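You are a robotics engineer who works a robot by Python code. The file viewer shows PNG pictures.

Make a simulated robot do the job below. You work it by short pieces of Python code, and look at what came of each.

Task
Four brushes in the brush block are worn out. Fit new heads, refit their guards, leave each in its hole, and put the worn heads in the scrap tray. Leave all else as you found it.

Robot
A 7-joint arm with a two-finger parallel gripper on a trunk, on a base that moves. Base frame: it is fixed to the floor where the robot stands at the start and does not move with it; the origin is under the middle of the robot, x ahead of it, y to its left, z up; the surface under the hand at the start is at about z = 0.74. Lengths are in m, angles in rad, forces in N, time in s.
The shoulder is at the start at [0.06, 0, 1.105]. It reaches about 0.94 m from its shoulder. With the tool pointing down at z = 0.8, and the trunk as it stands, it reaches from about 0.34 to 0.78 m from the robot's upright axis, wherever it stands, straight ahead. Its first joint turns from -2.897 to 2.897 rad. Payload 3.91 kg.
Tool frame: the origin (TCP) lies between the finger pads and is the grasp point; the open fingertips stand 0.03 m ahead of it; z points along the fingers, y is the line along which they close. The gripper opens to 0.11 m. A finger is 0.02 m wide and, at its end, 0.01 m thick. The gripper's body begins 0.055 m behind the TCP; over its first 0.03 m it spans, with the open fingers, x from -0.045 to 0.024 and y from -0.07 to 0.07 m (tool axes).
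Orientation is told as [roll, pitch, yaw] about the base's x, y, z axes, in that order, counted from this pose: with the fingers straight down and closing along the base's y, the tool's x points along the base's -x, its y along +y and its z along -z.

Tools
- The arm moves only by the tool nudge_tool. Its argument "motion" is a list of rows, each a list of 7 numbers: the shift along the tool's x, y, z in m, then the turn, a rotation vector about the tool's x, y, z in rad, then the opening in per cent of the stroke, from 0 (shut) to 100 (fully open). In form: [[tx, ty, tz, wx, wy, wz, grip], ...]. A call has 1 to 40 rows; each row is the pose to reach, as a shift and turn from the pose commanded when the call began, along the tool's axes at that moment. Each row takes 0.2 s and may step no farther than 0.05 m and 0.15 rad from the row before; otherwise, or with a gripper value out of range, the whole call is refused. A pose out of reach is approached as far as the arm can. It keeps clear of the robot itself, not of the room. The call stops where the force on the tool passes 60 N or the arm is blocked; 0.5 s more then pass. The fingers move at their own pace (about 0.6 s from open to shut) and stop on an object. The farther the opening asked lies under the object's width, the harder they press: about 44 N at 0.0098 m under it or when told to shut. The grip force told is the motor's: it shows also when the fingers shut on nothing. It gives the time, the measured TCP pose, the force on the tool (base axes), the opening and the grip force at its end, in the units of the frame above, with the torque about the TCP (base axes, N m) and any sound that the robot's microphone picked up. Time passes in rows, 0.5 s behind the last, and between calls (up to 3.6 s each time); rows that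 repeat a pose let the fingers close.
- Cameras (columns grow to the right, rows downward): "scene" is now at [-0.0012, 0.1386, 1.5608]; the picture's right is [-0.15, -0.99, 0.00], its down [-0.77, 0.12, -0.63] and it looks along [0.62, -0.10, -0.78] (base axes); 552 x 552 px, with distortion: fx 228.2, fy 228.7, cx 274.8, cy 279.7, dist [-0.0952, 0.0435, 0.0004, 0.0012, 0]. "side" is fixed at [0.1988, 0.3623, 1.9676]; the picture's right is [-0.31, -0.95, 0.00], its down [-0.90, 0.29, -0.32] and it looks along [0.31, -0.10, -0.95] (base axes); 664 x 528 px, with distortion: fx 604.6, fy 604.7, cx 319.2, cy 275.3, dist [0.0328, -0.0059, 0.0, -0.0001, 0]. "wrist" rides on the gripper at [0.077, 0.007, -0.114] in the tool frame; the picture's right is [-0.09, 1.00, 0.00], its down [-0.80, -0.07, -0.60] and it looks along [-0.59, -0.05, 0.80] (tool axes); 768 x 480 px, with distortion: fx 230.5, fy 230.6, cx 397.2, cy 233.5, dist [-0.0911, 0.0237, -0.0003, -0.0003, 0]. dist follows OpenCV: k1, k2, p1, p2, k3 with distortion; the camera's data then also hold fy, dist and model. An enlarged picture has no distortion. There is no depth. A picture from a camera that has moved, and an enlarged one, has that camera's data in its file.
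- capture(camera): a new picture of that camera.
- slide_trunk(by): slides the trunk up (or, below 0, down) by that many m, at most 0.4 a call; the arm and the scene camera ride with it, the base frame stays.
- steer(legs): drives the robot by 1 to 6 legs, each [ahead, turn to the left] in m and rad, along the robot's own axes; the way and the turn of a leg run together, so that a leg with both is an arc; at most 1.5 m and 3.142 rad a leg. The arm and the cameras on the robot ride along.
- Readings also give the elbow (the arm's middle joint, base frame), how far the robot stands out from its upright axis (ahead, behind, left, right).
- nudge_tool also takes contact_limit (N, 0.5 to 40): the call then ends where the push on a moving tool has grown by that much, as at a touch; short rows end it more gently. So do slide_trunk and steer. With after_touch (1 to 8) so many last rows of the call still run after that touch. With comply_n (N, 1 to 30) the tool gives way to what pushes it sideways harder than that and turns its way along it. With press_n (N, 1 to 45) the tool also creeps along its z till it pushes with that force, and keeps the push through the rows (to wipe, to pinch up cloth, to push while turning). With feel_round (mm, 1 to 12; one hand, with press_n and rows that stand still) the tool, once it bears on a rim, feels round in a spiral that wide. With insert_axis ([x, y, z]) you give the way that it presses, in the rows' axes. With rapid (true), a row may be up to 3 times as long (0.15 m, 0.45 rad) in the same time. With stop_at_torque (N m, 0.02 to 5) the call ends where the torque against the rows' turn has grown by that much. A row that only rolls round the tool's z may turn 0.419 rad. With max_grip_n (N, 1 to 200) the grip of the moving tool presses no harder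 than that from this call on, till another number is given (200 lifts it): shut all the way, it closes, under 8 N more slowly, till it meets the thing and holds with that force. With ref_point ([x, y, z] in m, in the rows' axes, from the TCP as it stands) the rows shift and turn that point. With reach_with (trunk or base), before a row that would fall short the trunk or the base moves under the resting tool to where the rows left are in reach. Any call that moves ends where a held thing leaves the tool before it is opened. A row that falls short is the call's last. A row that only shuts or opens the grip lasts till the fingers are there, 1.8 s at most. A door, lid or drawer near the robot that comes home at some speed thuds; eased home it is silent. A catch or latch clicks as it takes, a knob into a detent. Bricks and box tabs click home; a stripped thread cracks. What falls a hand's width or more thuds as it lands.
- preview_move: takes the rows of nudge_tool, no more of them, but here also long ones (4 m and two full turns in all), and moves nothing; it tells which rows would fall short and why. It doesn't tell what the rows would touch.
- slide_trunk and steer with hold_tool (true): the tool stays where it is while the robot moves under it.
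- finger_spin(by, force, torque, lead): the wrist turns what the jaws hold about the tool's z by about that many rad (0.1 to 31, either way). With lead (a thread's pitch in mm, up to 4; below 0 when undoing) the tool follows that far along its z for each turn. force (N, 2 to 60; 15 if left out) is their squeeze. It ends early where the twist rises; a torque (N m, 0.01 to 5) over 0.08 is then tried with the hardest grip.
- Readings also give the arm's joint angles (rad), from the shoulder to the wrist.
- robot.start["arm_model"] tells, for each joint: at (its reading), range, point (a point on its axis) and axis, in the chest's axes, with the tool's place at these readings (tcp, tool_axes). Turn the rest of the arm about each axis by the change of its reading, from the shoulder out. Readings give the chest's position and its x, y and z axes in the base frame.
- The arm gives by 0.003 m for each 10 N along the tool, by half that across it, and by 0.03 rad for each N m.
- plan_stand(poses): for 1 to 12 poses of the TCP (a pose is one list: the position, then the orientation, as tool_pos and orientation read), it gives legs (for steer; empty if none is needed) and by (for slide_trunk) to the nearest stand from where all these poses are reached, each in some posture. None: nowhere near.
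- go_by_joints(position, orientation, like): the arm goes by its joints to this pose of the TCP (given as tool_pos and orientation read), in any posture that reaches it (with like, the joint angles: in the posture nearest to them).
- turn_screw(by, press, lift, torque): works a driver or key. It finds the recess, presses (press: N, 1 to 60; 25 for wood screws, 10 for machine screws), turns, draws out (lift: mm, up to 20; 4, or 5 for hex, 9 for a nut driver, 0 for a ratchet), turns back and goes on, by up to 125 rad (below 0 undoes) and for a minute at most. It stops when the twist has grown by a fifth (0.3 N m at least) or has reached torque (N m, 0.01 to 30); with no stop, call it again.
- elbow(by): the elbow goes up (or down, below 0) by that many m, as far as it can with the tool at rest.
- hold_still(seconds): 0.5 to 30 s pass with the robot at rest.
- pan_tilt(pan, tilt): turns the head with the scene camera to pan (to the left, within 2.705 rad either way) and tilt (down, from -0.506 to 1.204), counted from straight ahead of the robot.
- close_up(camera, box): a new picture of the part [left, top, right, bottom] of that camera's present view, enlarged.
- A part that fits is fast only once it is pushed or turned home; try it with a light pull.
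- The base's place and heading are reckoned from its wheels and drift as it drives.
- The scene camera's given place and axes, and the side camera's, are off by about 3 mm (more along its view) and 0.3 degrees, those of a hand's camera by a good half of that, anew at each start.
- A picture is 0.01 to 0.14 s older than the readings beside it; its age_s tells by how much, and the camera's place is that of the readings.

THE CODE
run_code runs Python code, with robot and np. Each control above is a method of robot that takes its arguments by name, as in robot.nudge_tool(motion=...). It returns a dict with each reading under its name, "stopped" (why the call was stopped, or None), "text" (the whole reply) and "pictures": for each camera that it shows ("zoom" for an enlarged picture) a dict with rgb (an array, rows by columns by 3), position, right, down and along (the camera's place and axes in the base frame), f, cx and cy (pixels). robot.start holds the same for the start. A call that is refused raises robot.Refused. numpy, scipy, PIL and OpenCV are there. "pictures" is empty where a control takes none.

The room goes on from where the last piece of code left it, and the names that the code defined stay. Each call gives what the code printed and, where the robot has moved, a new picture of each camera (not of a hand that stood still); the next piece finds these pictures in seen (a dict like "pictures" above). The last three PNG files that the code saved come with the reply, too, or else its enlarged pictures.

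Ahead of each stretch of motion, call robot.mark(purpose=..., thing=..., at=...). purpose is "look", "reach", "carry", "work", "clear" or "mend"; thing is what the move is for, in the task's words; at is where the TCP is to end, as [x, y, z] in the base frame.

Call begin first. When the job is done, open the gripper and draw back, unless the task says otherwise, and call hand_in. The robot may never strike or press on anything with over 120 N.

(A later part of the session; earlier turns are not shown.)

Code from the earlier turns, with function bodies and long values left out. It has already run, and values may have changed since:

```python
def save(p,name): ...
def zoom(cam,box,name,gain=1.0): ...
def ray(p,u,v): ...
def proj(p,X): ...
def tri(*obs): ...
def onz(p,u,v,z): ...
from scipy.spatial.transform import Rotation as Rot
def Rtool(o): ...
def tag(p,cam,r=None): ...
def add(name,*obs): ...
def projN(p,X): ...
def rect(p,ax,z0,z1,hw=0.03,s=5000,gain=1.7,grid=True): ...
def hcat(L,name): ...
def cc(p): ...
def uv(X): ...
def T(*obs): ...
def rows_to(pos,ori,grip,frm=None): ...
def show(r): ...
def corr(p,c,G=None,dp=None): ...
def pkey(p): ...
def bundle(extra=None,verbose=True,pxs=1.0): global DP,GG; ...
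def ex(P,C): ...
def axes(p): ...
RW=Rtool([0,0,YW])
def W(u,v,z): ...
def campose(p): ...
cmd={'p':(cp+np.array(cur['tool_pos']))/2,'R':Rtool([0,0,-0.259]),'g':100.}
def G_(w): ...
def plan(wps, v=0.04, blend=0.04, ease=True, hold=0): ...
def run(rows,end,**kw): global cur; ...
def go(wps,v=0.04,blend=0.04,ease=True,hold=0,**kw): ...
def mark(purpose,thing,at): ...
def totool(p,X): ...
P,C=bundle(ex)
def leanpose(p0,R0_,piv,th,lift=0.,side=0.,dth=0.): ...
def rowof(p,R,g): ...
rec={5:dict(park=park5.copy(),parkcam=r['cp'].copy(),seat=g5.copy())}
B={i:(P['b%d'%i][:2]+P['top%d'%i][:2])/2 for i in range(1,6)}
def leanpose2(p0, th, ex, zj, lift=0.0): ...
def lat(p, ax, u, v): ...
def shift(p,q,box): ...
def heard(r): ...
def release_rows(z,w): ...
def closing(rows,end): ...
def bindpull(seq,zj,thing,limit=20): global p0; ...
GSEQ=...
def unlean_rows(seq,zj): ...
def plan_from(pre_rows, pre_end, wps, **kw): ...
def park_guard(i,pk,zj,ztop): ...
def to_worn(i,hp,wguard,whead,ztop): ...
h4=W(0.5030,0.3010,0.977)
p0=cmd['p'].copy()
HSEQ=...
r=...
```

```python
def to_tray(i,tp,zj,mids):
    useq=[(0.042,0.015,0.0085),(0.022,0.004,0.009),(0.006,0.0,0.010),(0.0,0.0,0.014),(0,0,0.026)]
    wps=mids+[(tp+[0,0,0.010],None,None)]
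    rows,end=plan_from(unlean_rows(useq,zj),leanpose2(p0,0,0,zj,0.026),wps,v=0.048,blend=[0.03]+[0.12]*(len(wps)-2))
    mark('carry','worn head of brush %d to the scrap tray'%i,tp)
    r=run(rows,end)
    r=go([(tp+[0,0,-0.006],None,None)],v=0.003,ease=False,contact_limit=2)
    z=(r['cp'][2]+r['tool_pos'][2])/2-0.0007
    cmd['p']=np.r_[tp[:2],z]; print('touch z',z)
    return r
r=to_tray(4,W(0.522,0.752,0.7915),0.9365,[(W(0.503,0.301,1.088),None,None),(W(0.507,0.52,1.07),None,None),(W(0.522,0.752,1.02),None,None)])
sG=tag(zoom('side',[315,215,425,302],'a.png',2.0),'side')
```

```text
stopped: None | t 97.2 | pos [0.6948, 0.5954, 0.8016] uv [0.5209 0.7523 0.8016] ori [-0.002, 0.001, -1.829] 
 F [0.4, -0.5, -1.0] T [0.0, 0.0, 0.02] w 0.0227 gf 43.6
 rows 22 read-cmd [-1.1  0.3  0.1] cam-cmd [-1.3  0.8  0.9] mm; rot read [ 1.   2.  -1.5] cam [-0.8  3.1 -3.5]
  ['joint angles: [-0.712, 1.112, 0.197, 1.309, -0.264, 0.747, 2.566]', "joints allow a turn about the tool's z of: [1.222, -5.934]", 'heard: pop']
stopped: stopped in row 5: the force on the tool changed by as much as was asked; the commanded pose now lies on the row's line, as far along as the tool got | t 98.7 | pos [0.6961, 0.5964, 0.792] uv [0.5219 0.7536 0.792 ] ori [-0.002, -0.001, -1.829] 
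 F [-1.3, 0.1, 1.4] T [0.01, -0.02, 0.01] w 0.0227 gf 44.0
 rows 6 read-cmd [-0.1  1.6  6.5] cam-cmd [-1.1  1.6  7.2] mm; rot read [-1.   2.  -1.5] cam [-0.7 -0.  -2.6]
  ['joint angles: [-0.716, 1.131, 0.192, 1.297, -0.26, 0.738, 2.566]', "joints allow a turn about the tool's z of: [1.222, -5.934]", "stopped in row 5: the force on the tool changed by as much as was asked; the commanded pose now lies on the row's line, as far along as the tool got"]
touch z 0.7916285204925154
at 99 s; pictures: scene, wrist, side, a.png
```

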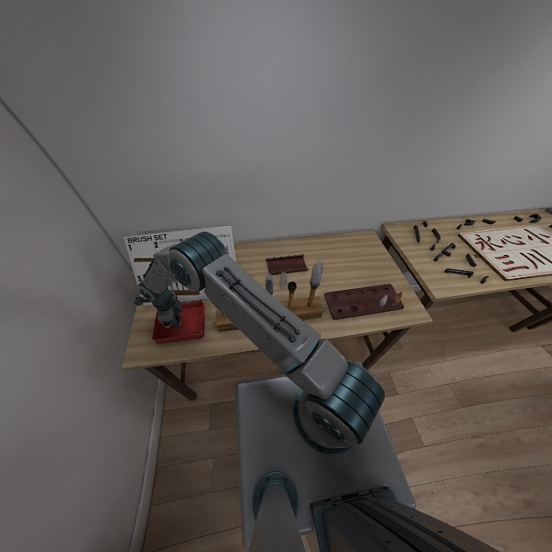

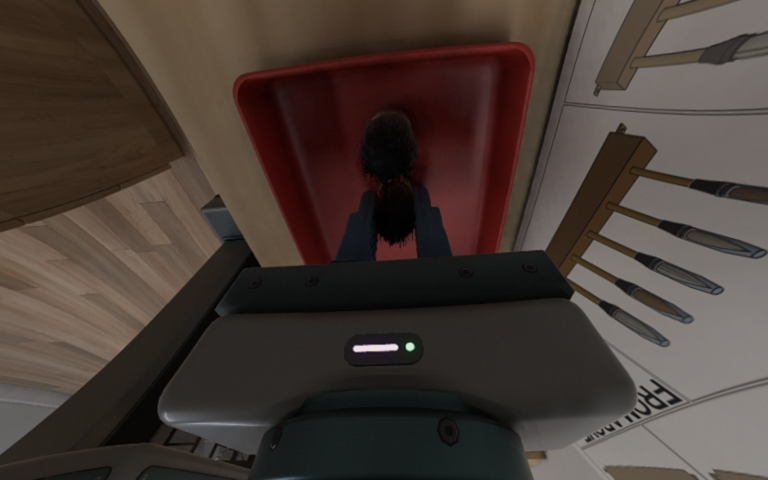

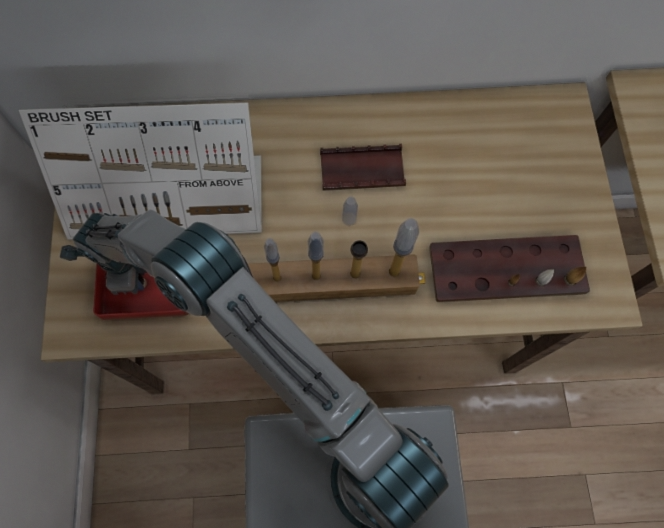

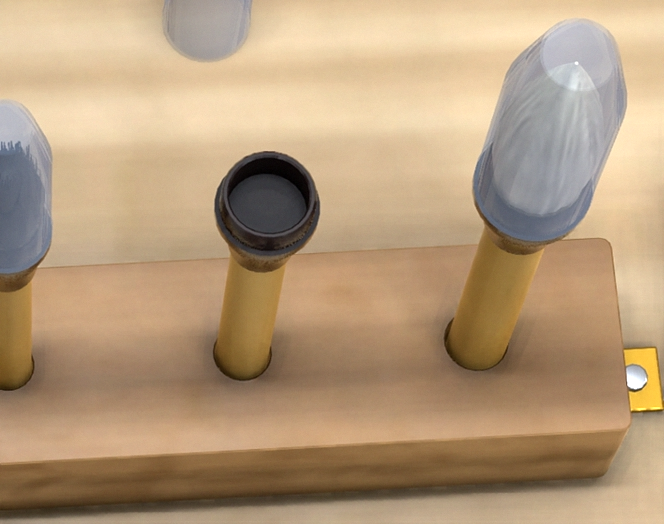

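```python
def to_rack(i,wrel,wopen,zh,zg):
    hu,hv=uv(P['t%d'%i])[:2]+[0.0,-0.0012]
    u0,v0,z0=uv(cmd['p'])
    mark('clear','worn head of brush %d'%i,cmd['p']+[0,0,0.08])
    rows0=[rowof(cmd['p'],cmd['R'],G_(wrel))]; cmd['g']=G_(wrel)
    rows,end=plan([(W(u0,v0,1.02),None,None),(W(0.49,0.48,1.085),None,None),(W(hu,0.20,1.098),None,None),(W(hu,hv,1.02),None,G_(wopen)),(W(hu,hv,zh),None,None)],v=0.048,blend=[0.11,0.1,0.1,0.11])
    mark('reach','new head for brush %d'%i,W(hu,hv,zg))
    return run(rows0+rows,end)
r=to_rack(4,0.043,0.047,0.875,0.797)
w27=tag(zoom('wrist',[332,115,460,200],'b.png',1.6),'wrist')
print(proj(cc(w27),P['t4']),proj(cc(w27),P['g2']),uv(cmd['p']))
```

```text
stopped: None | t 105.2 | pos [0.4243, -0.268, 0.8757] uv [ 0.4784 -0.1515  0.8757] ori [0.004, 0.003, -1.825] 
 F [0.4, 0.1, -0.3] T [-0.02, -0.06, 0.06] w 0.0463 gf 0.1
 rows 29 read-cmd [ 0.2 -0.6  0.7] cam-cmd [-0.9 -0.1  0.8] mm; rot read [ 3.  -4.   2.5] cam [ 3.  -2.1 -0.1]
  ['joint angles: [0.784, 0.899, -0.141, 1.506, 0.169, 0.749, 0.571]', "joints allow a turn about the tool's z of: [2.967, -4.363]"]
[387.5182 433.8397] [765.2781 210.6368] [ 0.4783 -0.1509  0.875 ]
at 105 s; pictures: scene, wrist, side, b.png
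```

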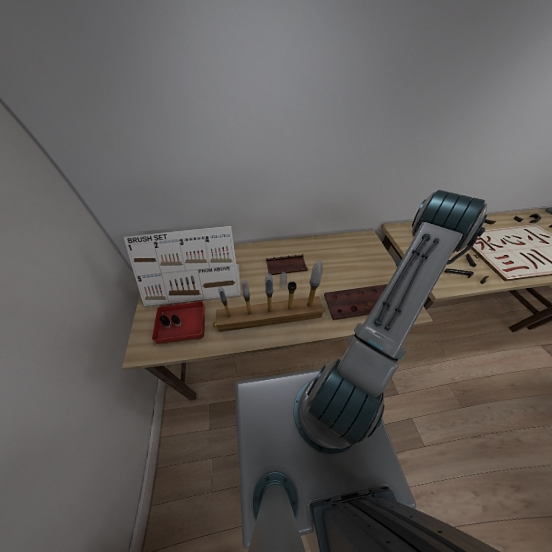

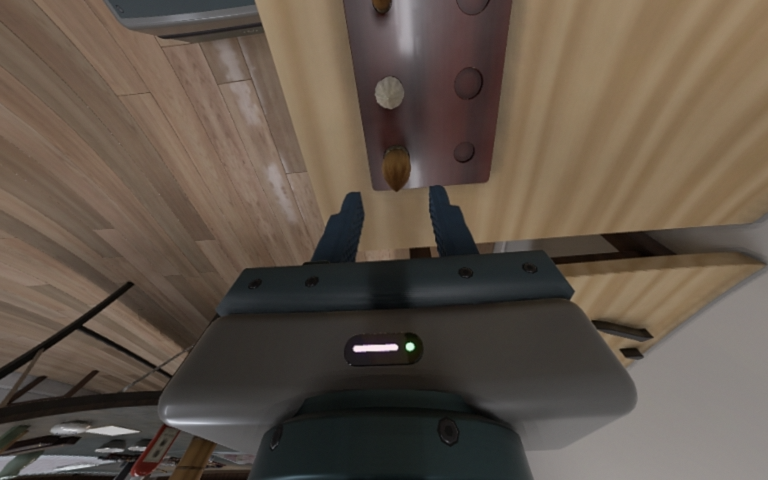

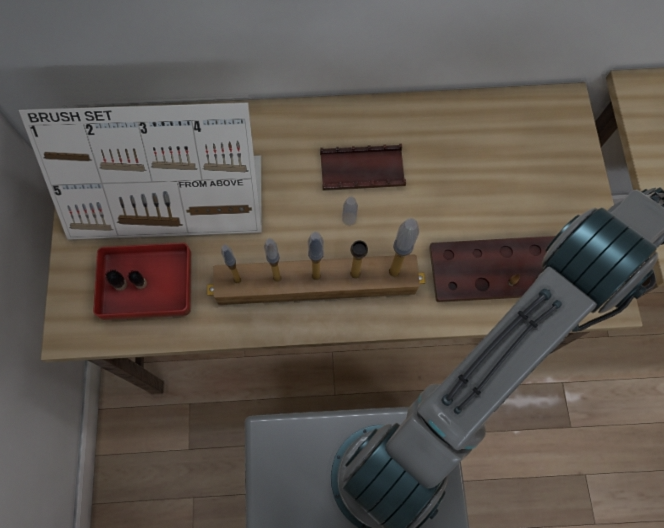

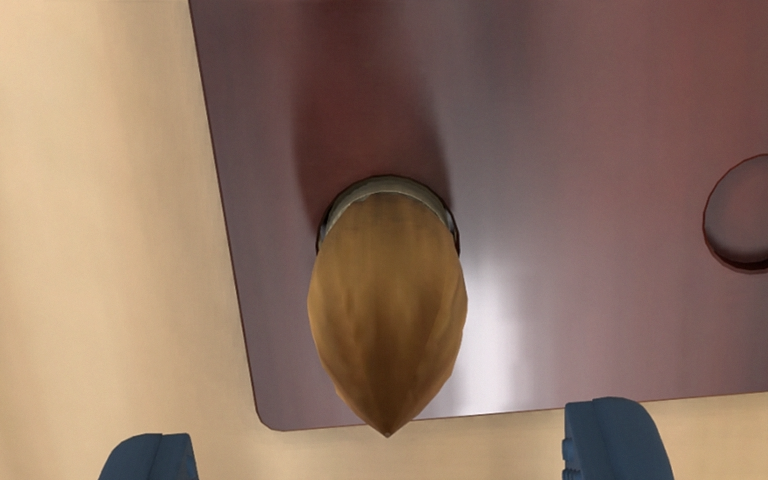

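```python
def fetch_head(i,gp,wopen,hover):
    mark('reach','new head for brush %d'%i,gp)
    r=run(*closing(*plan([(gp,None,G_(wopen))],v=0.03)),max_grip_n=30)
    print('width',r['gripper_width'])
    u0,v0,z0=uv(gp); u1,v1,z1=uv(hover)
    mark('carry','new head to brush %d'%i,hover)
    wps=[(W(u0,v0,0.96),None,None),(W(u0+0.006,0.10,1.112),None,None),(W(u1,0.26,1.115),None,None)] if v1>0.33 else [(W(u0,v0,0.96),None,None),(W(u0+0.006,0.10,1.112),None,None)]
    wps+=[(W(u1,v1,max(z1+0.085,1.12 if v1<0.33 else 0)),None,None),(hover,None,None)]
    return go(wps,v=0.046,blend=[0.10]+[0.07]*(len(wps)-3)+[0.04])
def look(i,z0,z1,box,zw=0.02):
    w=tag(zoom('wrist',[332,120,460,205],'a.png',1.9),'wrist')
    c=tag(zoom('scene',box,'b.png',1.9),'scene')
    hcat([rect(c,B[i],z0,z1,s=8000,hw=0.025,gain=2.2),rect(w,B[i],z0-zw,z1-zw,s=8000,hw=0.025,gain=2.2)],'c.png')
    print('right of scene',uv(lat(c,B[i],260,285)[2]),'right of wrist',uv(lat(w,B[i],384,285)[2]))
    return w,c
r=fetch_head(4,W(0.4790,-0.1502,0.797),0.041,W(0.5028,0.3012,1.002))
w28,c28=look(4,0.895,1.0,[250,235,342,327])
```

```text
stopped: None | t 107.3 | pos [0.4247, -0.2666, 0.7968] uv [ 0.4785 -0.15    0.7968] ori [0.0, 0.0, -1.826] 
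 F [0.6, 0.3, -0.4] T [0.0, -0.01, 0.04] w 0.0247 gf 20.3
 rows 6 read-cmd [-0.5  0.2 -0.2] cam-cmd [-2.2  0.1 -1. ] mm; rot read [0.  0.  1.5] cam [-1.5  1.2  2.2]
  ['joint angles: [0.787, 1.047, -0.129, 1.47, 0.188, 0.635, 0.564]', "joints allow a turn about the tool's z of: [2.967, -4.363]"]
width 0.0247
stopped: None | t 111.6 | pos [0.5634, 0.1648, 1.0041] uv [0.5031 0.3024 1.0041] ori [0.0, -0.001, -1.826] 
 F [-0.4, 0.6, 0.1] T [0.02, -0.05, -0.03] w 0.0244 gf 25.5
 rows 19 read-cmd [0.3 1.2 2.1] cam-cmd [-0.4  0.8  2.2] mm; rot read [-1.  -0.   1.5] cam [-1.5  1.6  2. ]
  ['joint angles: [0.04, 0.302, 0.059, 2.157, -0.03, 0.682, 1.609]', "joints allow a turn about the tool's z of: [2.443, -5.585]"]
right of scene [-0.281  -0.9597] right of wrist [-0.9948  0.1017]
at 112 s; pictures: scene, wrist, side, a.png, b.png, c.png
```

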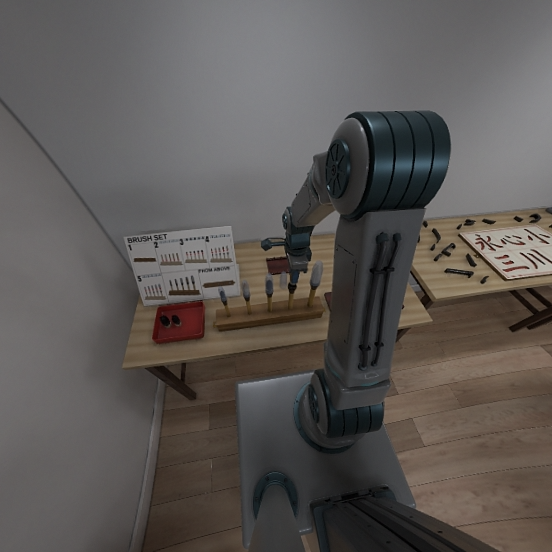

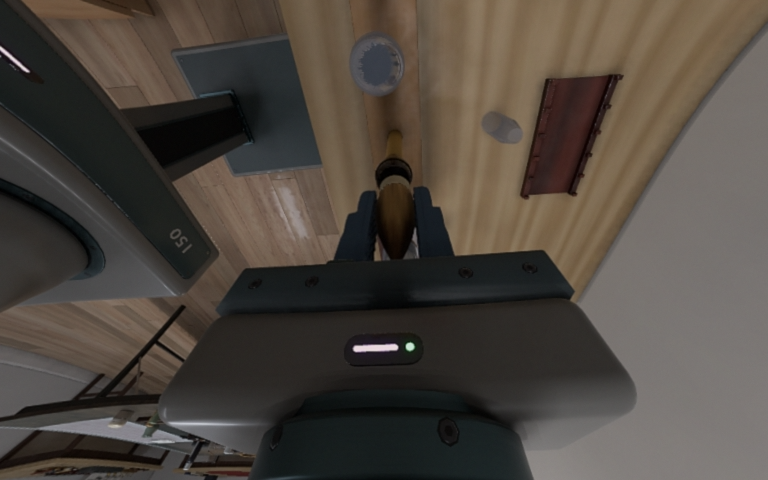

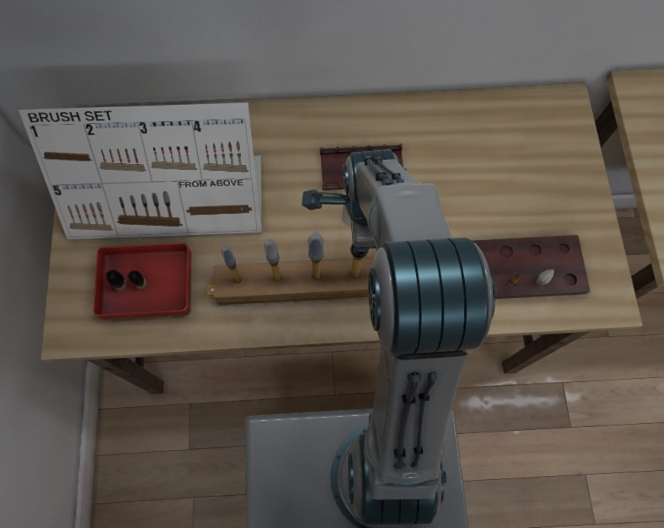

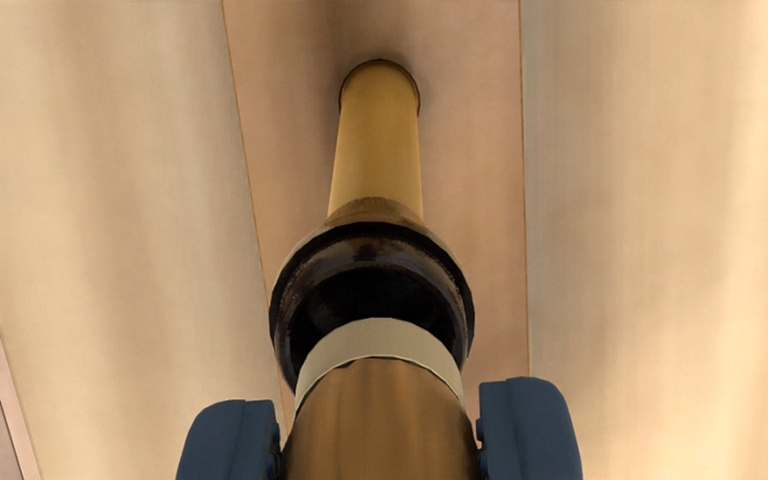

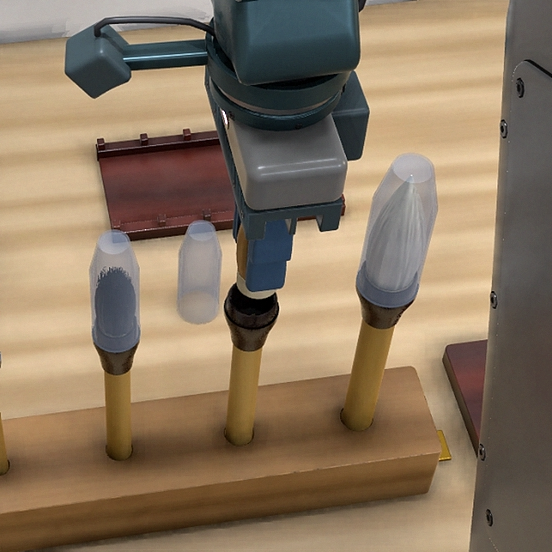

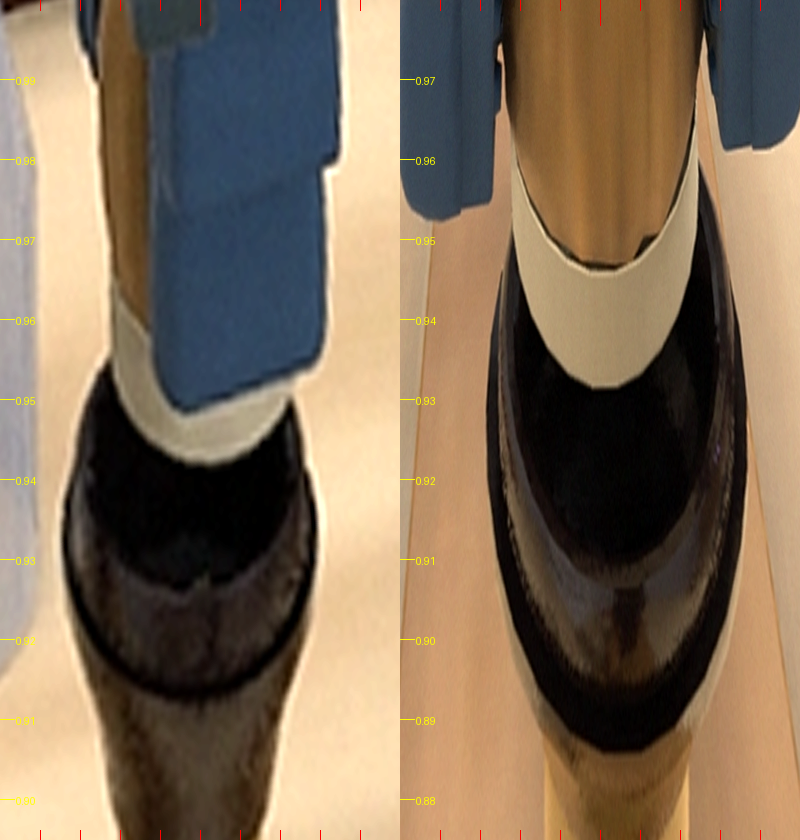

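```python
def solve_off(c,w,i,oc,ow):
    A=np.array([lat(c,B[i],260,285)[2],lat(w,B[i],384,285)[2]]); d=np.linalg.solve(A,[oc,ow])/1000
    print('offset uv mm',uv(d)*1000); return d
def seat(xy,zs,thing,limit):
    mark('work',thing,np.r_[xy,zs[-1]+0.006])
    rows=[rowof(np.r_[xy,z],RW,0.) for z in zs]
    r=run(rows,(np.r_[xy,zs[-1]],RW,0.),contact_limit=limit)
    if r['stopped']:
        cmd['p']=np.r_[xy,(r['cp'][2]+r['tool_pos'][2])/2-0.001]
    print('z',r['cp'][2],r['tool_pos'][2],heard(r)); return r
d=solve_off(c28,w28,4,1.8,-1.4); a4=cmd['p'][:2]-d
r=seat(a4,[0.998,0.994,0.990,0.986,0.982,0.979,0.976,0.973,0.970],'new head into the ferrule of brush 4',9)
w29,c29=look(4,0.885,0.99,[250,235,342,327])
print('ferrule',shift(c28,c29,(225,325,280,360)),'handle',shift(c28,c29,(215,410,265,455)),'brush3',shift(c28,c29,(95,340,145,385)))
```

```text
offset uv mm [ 1.1801 -2.2212]
stopped: stopped in row 9: the force on the tool changed by as much as was asked; the commanded pose now lies on the row's line, as far along as the tool got | t 113.9 | pos [0.5634, 0.1661, 0.9785] uv [0.5028 0.3037 0.9785] ori [0.002, 0.0, -1.826] 
 F [-0.8, 0.5, 2.0] T [0.01, 0.01, 0.01] w 0.0244 gf 25.9
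 rows 9 read-cmd [1.1 0.3 8.5] cam-cmd [-1.1  1.1  9.5] mm; rot read [ 0.  -2.   1.5] cam [-1.   0.5  0.4]
  ['joint angles: [0.03, 0.349, 0.054, 2.176, -0.033, 0.614, 1.616]', "joints allow a turn about the tool's z of: [2.443, -5.585]", 'heard: snap', "stopped in row 9: the force on the tool changed by as much as was asked; the commanded pose now lies on the row's line, as far along as the tool got"]
z 0.9794819475422294 0.9785 ['heard: snap']
right of scene [-0.281  -0.9597] right of wrist [-0.9972  0.0748]
ferrule (np.float32(0.97), np.float32(0.18), 0.996) handle (np.float32(0.45), np.float32(0.49), 0.974) brush3 (np.float32(-0.25), np.float32(-0.34), 0.99)
at 114 s; pictures: scene, wrist, side, a.png, b.png, c.png
```

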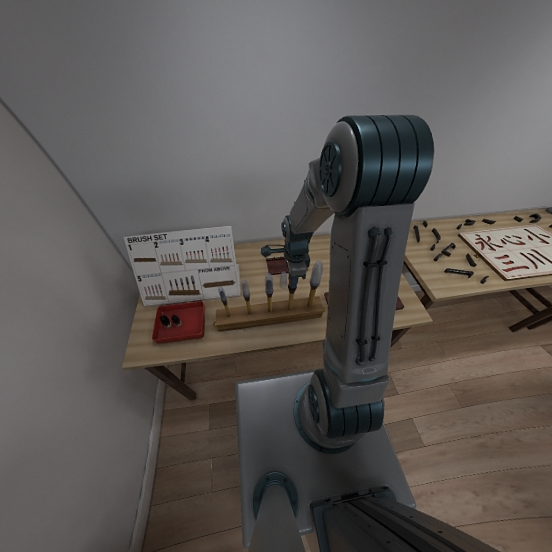

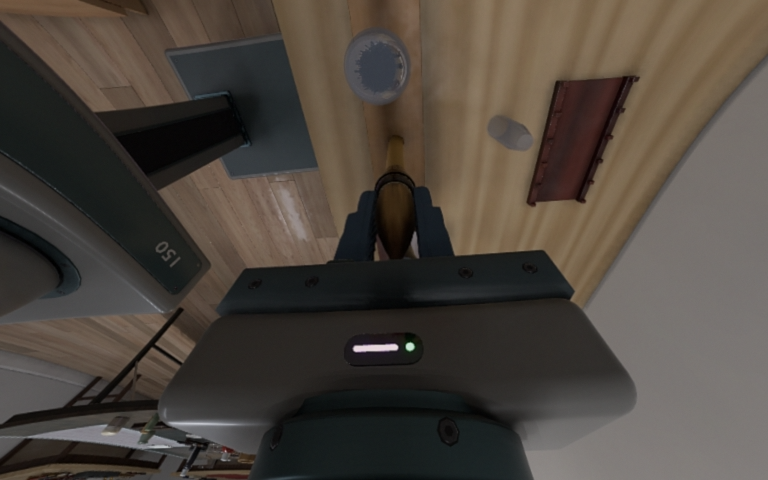

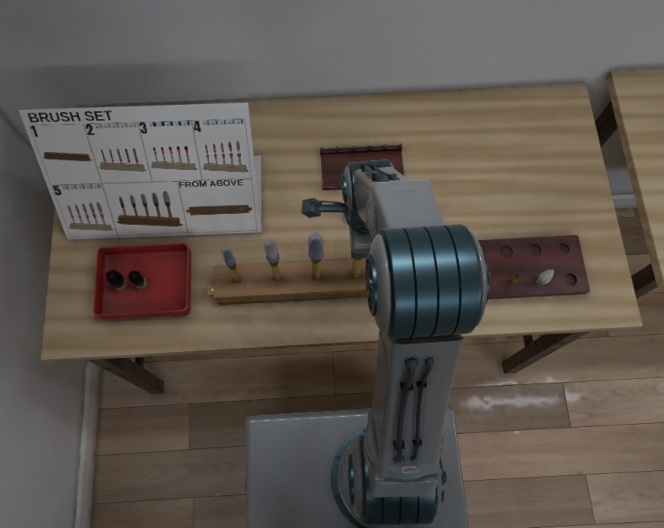

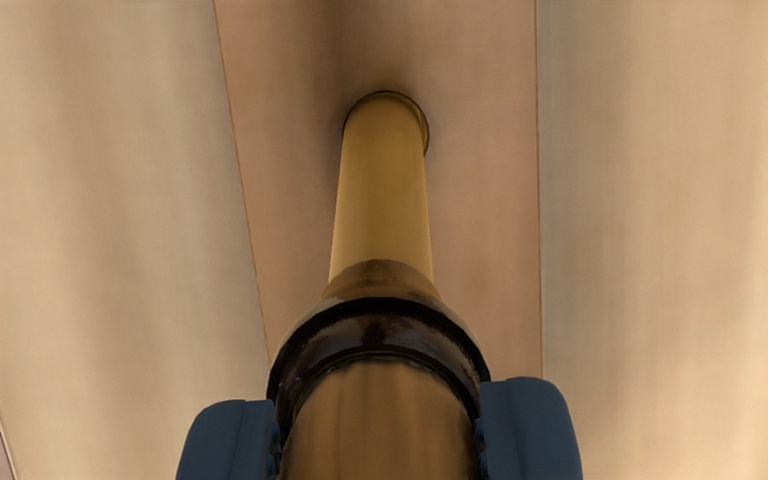

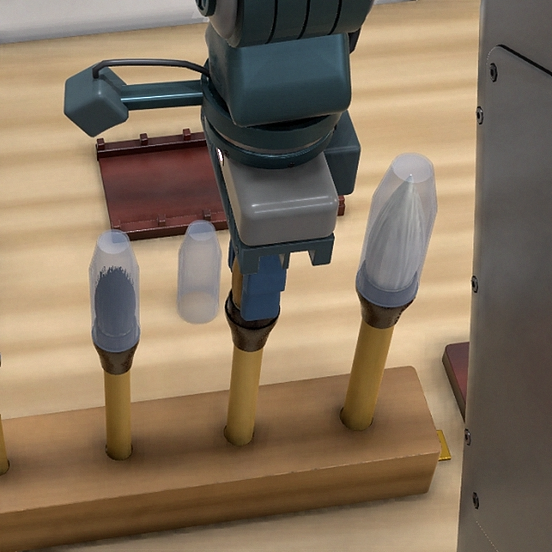

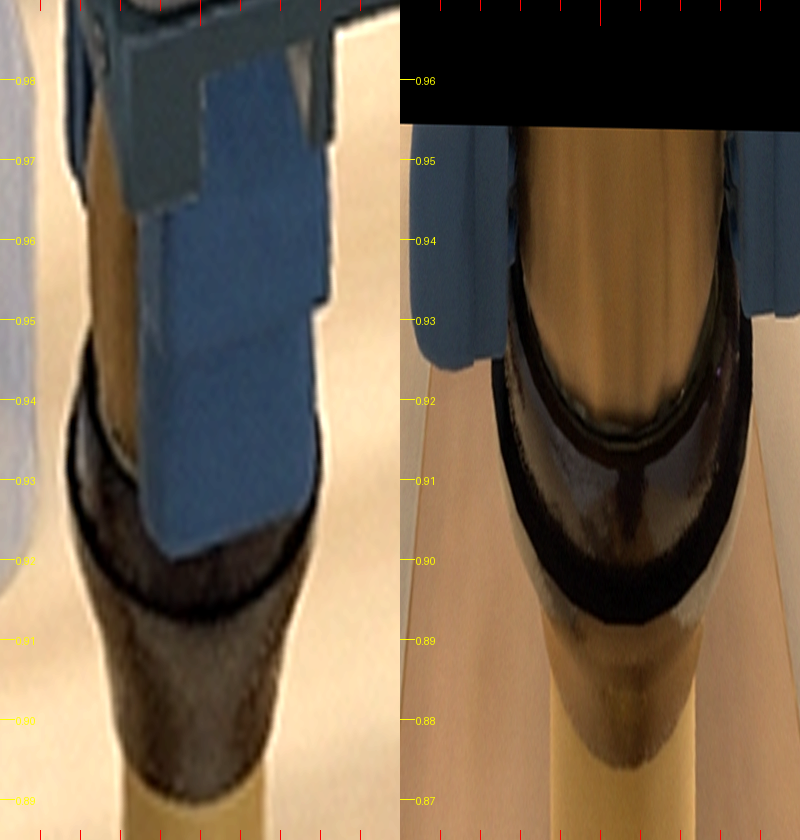

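```python
def fetch_guard(i,whead,wguard,ztip,xy,zhover,zclear):
    pk=rec[i]['park']; x0=cmd['p'][:2].copy()
    mark('clear','new head of brush %d'%i,np.r_[x0,ztip+0.045])
    rows0=[rowof(cmd['p'],cmd['R'],G_(whead))]; cmd['g']=G_(whead)
    rows,end=closing(*plan([(np.r_[x0,ztip+0.066],None,None),(np.r_[pk[:2],ztip+0.052],None,G_(wguard+0.004)),(pk+[0,0,0.07],None,None),(pk+[0,0,0.0003],None,G_(wguard))],v=0.045,blend=[0.033,0.09,0.03]))
    mark('reach','guard of brush %d'%i,pk)
    r=run(rows0+rows,end,max_grip_n=20)
    return r
def bring_guard(i,xy,zhover,zclear):
    pk=rec[i]['park']
    mark('carry','guard onto brush %d'%i,np.r_[xy,rec[i]['seat'][2]])
    return go([(np.r_[pk[:2],zclear+0.015],None,None),(np.r_[xy,zclear+0.03],None,None),(np.r_[xy,zhover],None,None)],v=0.045,blend=[0.09,0.03])
r=fetch_guard(4,0.046,0.048,1.02,None,None,None)
if abs(r['gripper_width']-0.0324)<0.001:
    r=bring_guard(4,W(0.5022,0.3012,0)[:2],1.046,1.085)
    w30,c30=look(4,0.905,1.02,[250,230,342,322])
```

```text
stopped: None | t 118.6 | pos [0.706, 0.1275, 0.7938] uv [0.6505 0.3026 0.7938] ori [0.002, -0.003, -1.826] 
 F [-0.8, 0.3, 0.3] T [-0.01, -0.01, 0.01] w 0.0322 gf 16.9
 rows 16 read-cmd [0.5 1.6 0.1] cam-cmd [-1.4  2.  -0.3] mm; rot read [-3.  -2.   1.5] cam [-3.4 -1.2 -0.6]
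  ['joint angles: [0.0, 0.986, 0.014, 1.628, -0.031, 0.524, 1.604]', "joints allow a turn about the tool's z of: [2.269, -5.411]"]
stopped: None | t 121.7 | pos [0.5619, 0.1648, 1.0459] uv [0.5016 0.3021 1.0459] ori [0.002, -0.003, -1.826] 
 F [0.2, -0.5, 1.3] T [0.01, 0.0, -0.02] w 0.0323 gf 17.0
 rows 13 read-cmd [-0.6  0.9 -0.1] cam-cmd [-0.9  0.8  0.6] mm; rot read [-3.  -2.   1.5] cam [-4.8 -1.7  0.9]
  ['joint angles: [0.003, 0.22, 0.017, 2.117, -0.01, 0.805, 1.59]', "joints allow a turn about the tool's z of: [1.571, -5.585]"]
right of scene [-0.281  -0.9597] right of wrist [-0.9966  0.0823]
at 122 s; pictures: scene, wrist, side, a.png, b.png, c.png
```

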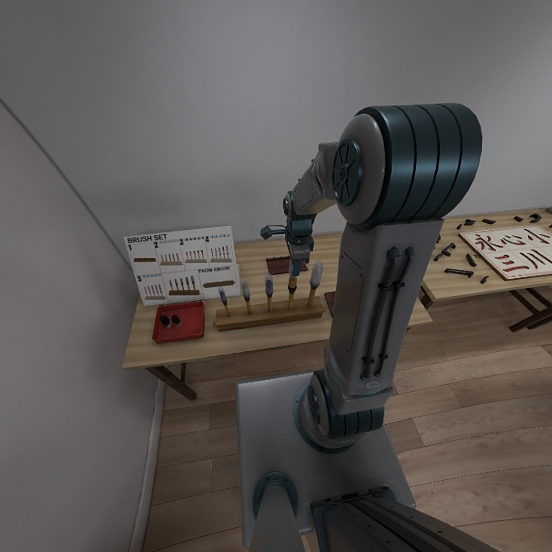

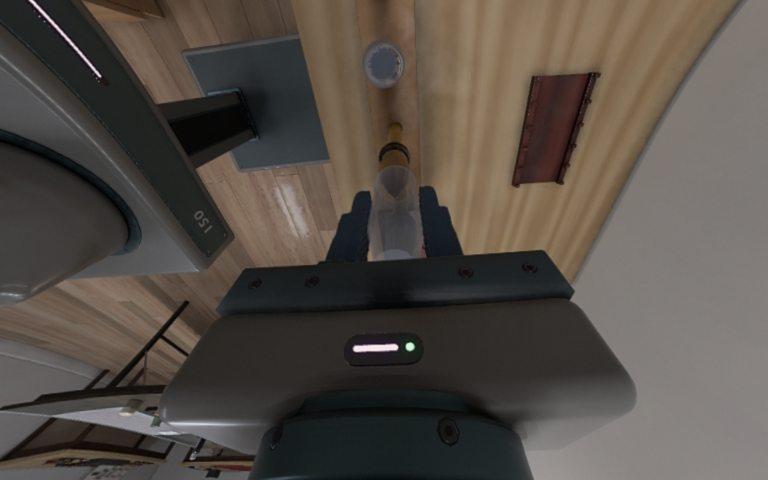

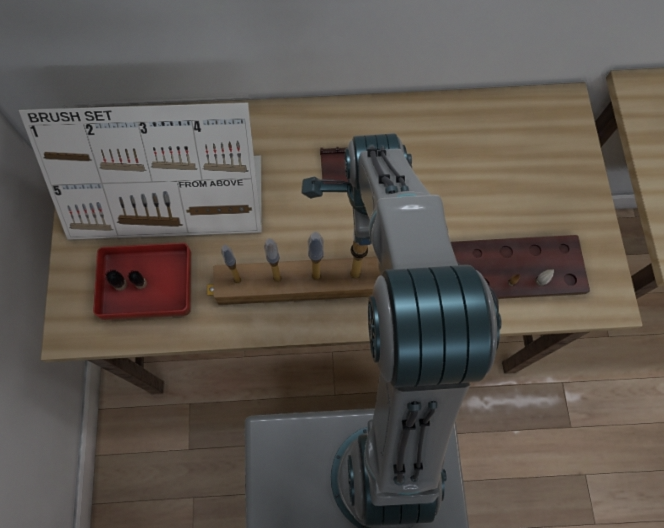

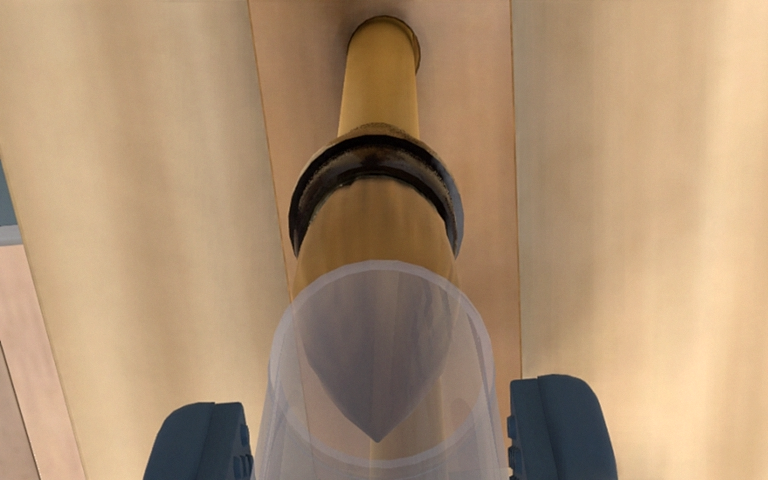

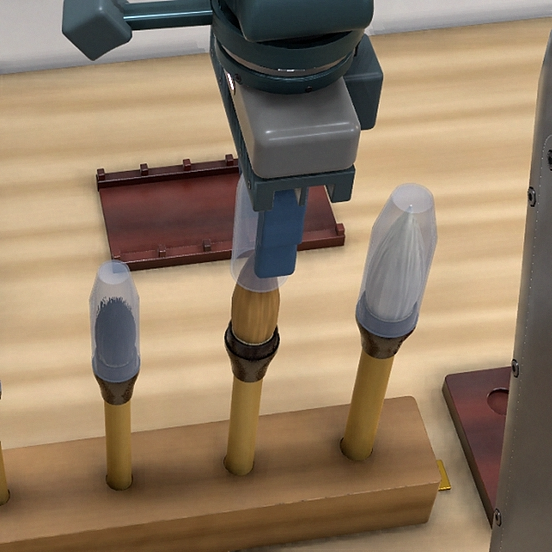

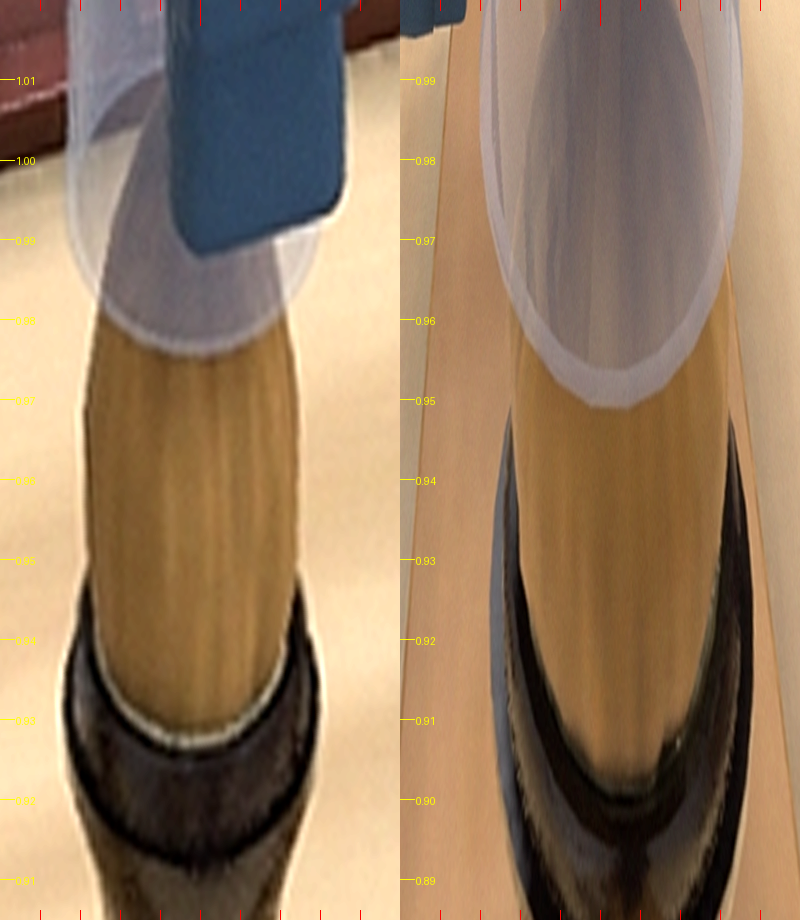

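```python
d=solve_off(c30,w30,4,0.3,-1.25); b4=cmd['p'][:2]-d
r=seat(b4,[1.036,1.022,1.008,1.000,0.996,0.992,0.988,0.985,0.982,0.980,0.9785,0.9785],'guard onto the ferrule of brush 4',12)
w31,c31=look(4,0.885,0.99,[250,235,342,327])
```

```text
offset uv mm [ 1.1994 -0.6638]
stopped: stopped in row 11: the force on the tool changed by as much as was asked; the commanded pose now lies on the row's line, as far along as the tool got | t 125.4 | pos [0.5622, 0.1656, 0.986] uv [0.5017 0.3029 0.986 ] ori [0.003, -0.003, -1.826] 
 F [-0.1, -0.3, 1.4] T [-0.03, -0.02, -0.04] w 0.0323 gf 16.7
 rows 12 read-cmd [0.7 1.  7.5] cam-cmd [-1.1  1.   7.6] mm; rot read [-3.  -3.   1.5] cam [-3.5 -3.2  0.6]
  ['joint angles: [0.037, 0.332, 0.059, 2.176, -0.04, 0.63, 1.621]', "joints allow a turn about the tool's z of: [2.443, -5.585]", 'heard: snap', "stopped in row 11: the force on the tool changed by as much as was asked; the commanded pose now lies on the row's line, as far along as the tool got"]
z 0.9861462876728879 0.986 ['heard: snap']
right of scene [-0.2809 -0.9597] right of wrist [-0.9981  0.0623]
at 125 s; pictures: scene, wrist, side, a.png, b.png, c.png
```

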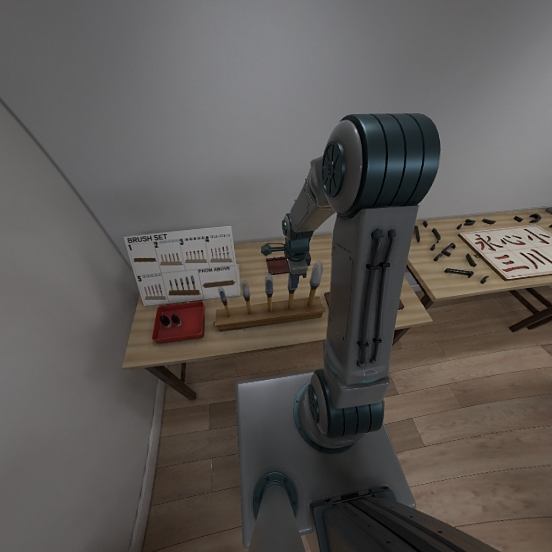

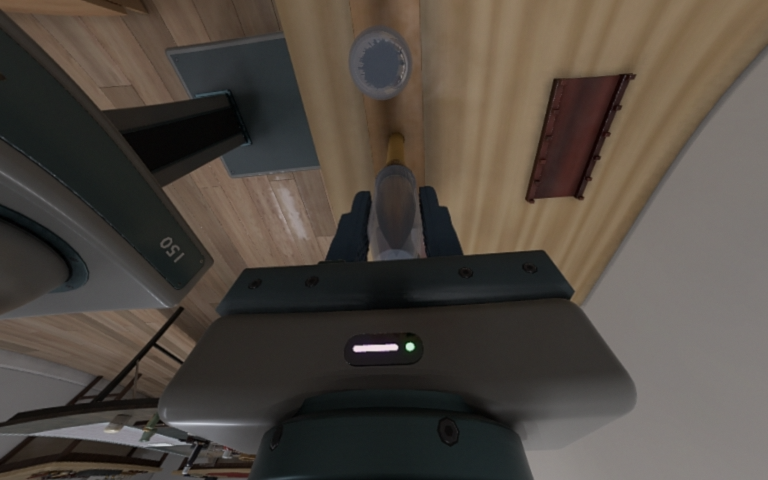

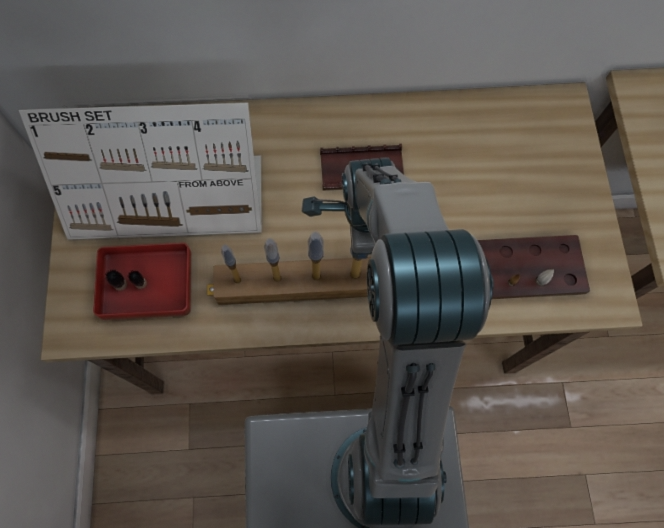

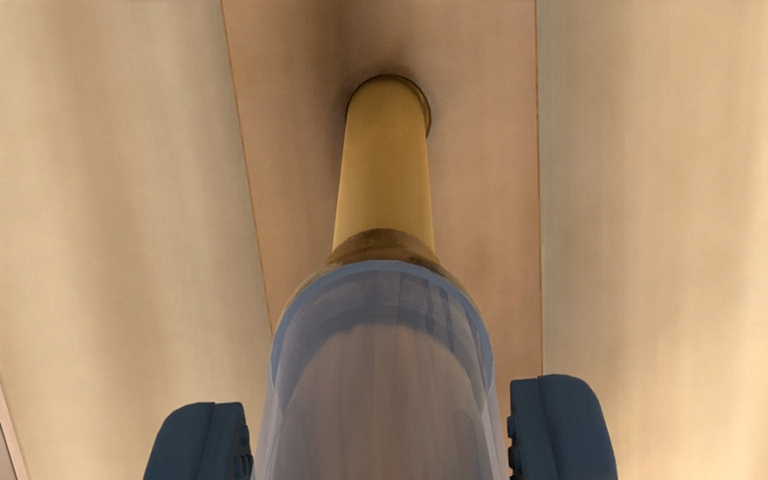

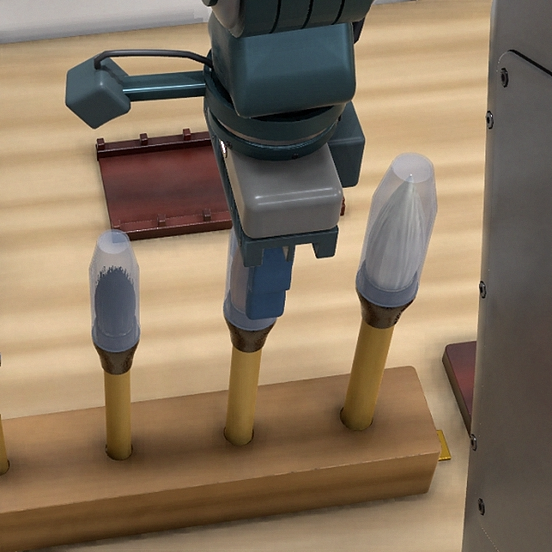

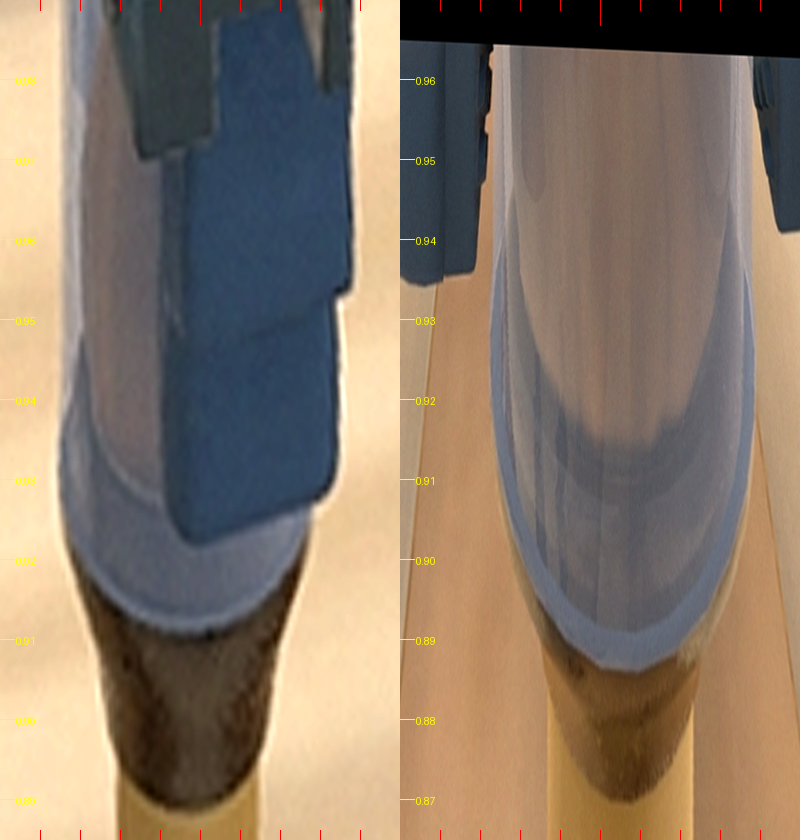

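```python
z4=cmd['p'][2]
mark('work','brush 4 (light pull to try the fit)',np.r_[b4,z4+0.006])
r=go([(np.r_[b4,z4+0.006],None,None)],v=0.003,ease=False)
c32=tag(zoom('scene',[250,235,342,327],'b.png',1.9),'scene')
hcat([rect(c31,B[4],0.86,0.96,s=8000,hw=0.025,gain=2.2),rect(c32,B[4],0.86,0.96,s=8000,hw=0.025,gain=2.2)],'c.png')
```

```text
stopped: None | t 126.5 | pos [0.5616, 0.1651, 0.9917] uv [0.5013 0.3023 0.9917] ori [0.002, -0.003, -1.826] 
 F [0.5, 0.4, -0.8] T [0.01, 0.0, 0.02] w 0.0323 gf 17.3
 rows 3 read-cmd [0.3 0.4 0.6] cam-cmd [-0.5  1.5  1. ] mm; rot read [-3.  -2.   1.5] cam [-2.8  1.1  2.1]
  ['joint angles: [0.037, 0.321, 0.059, 2.173, -0.037, 0.648, 1.62]', "joints allow a turn about the tool's z of: [2.443, -5.585]"]
at 126 s; pictures: scene, wrist, side, b.png, c.png
```

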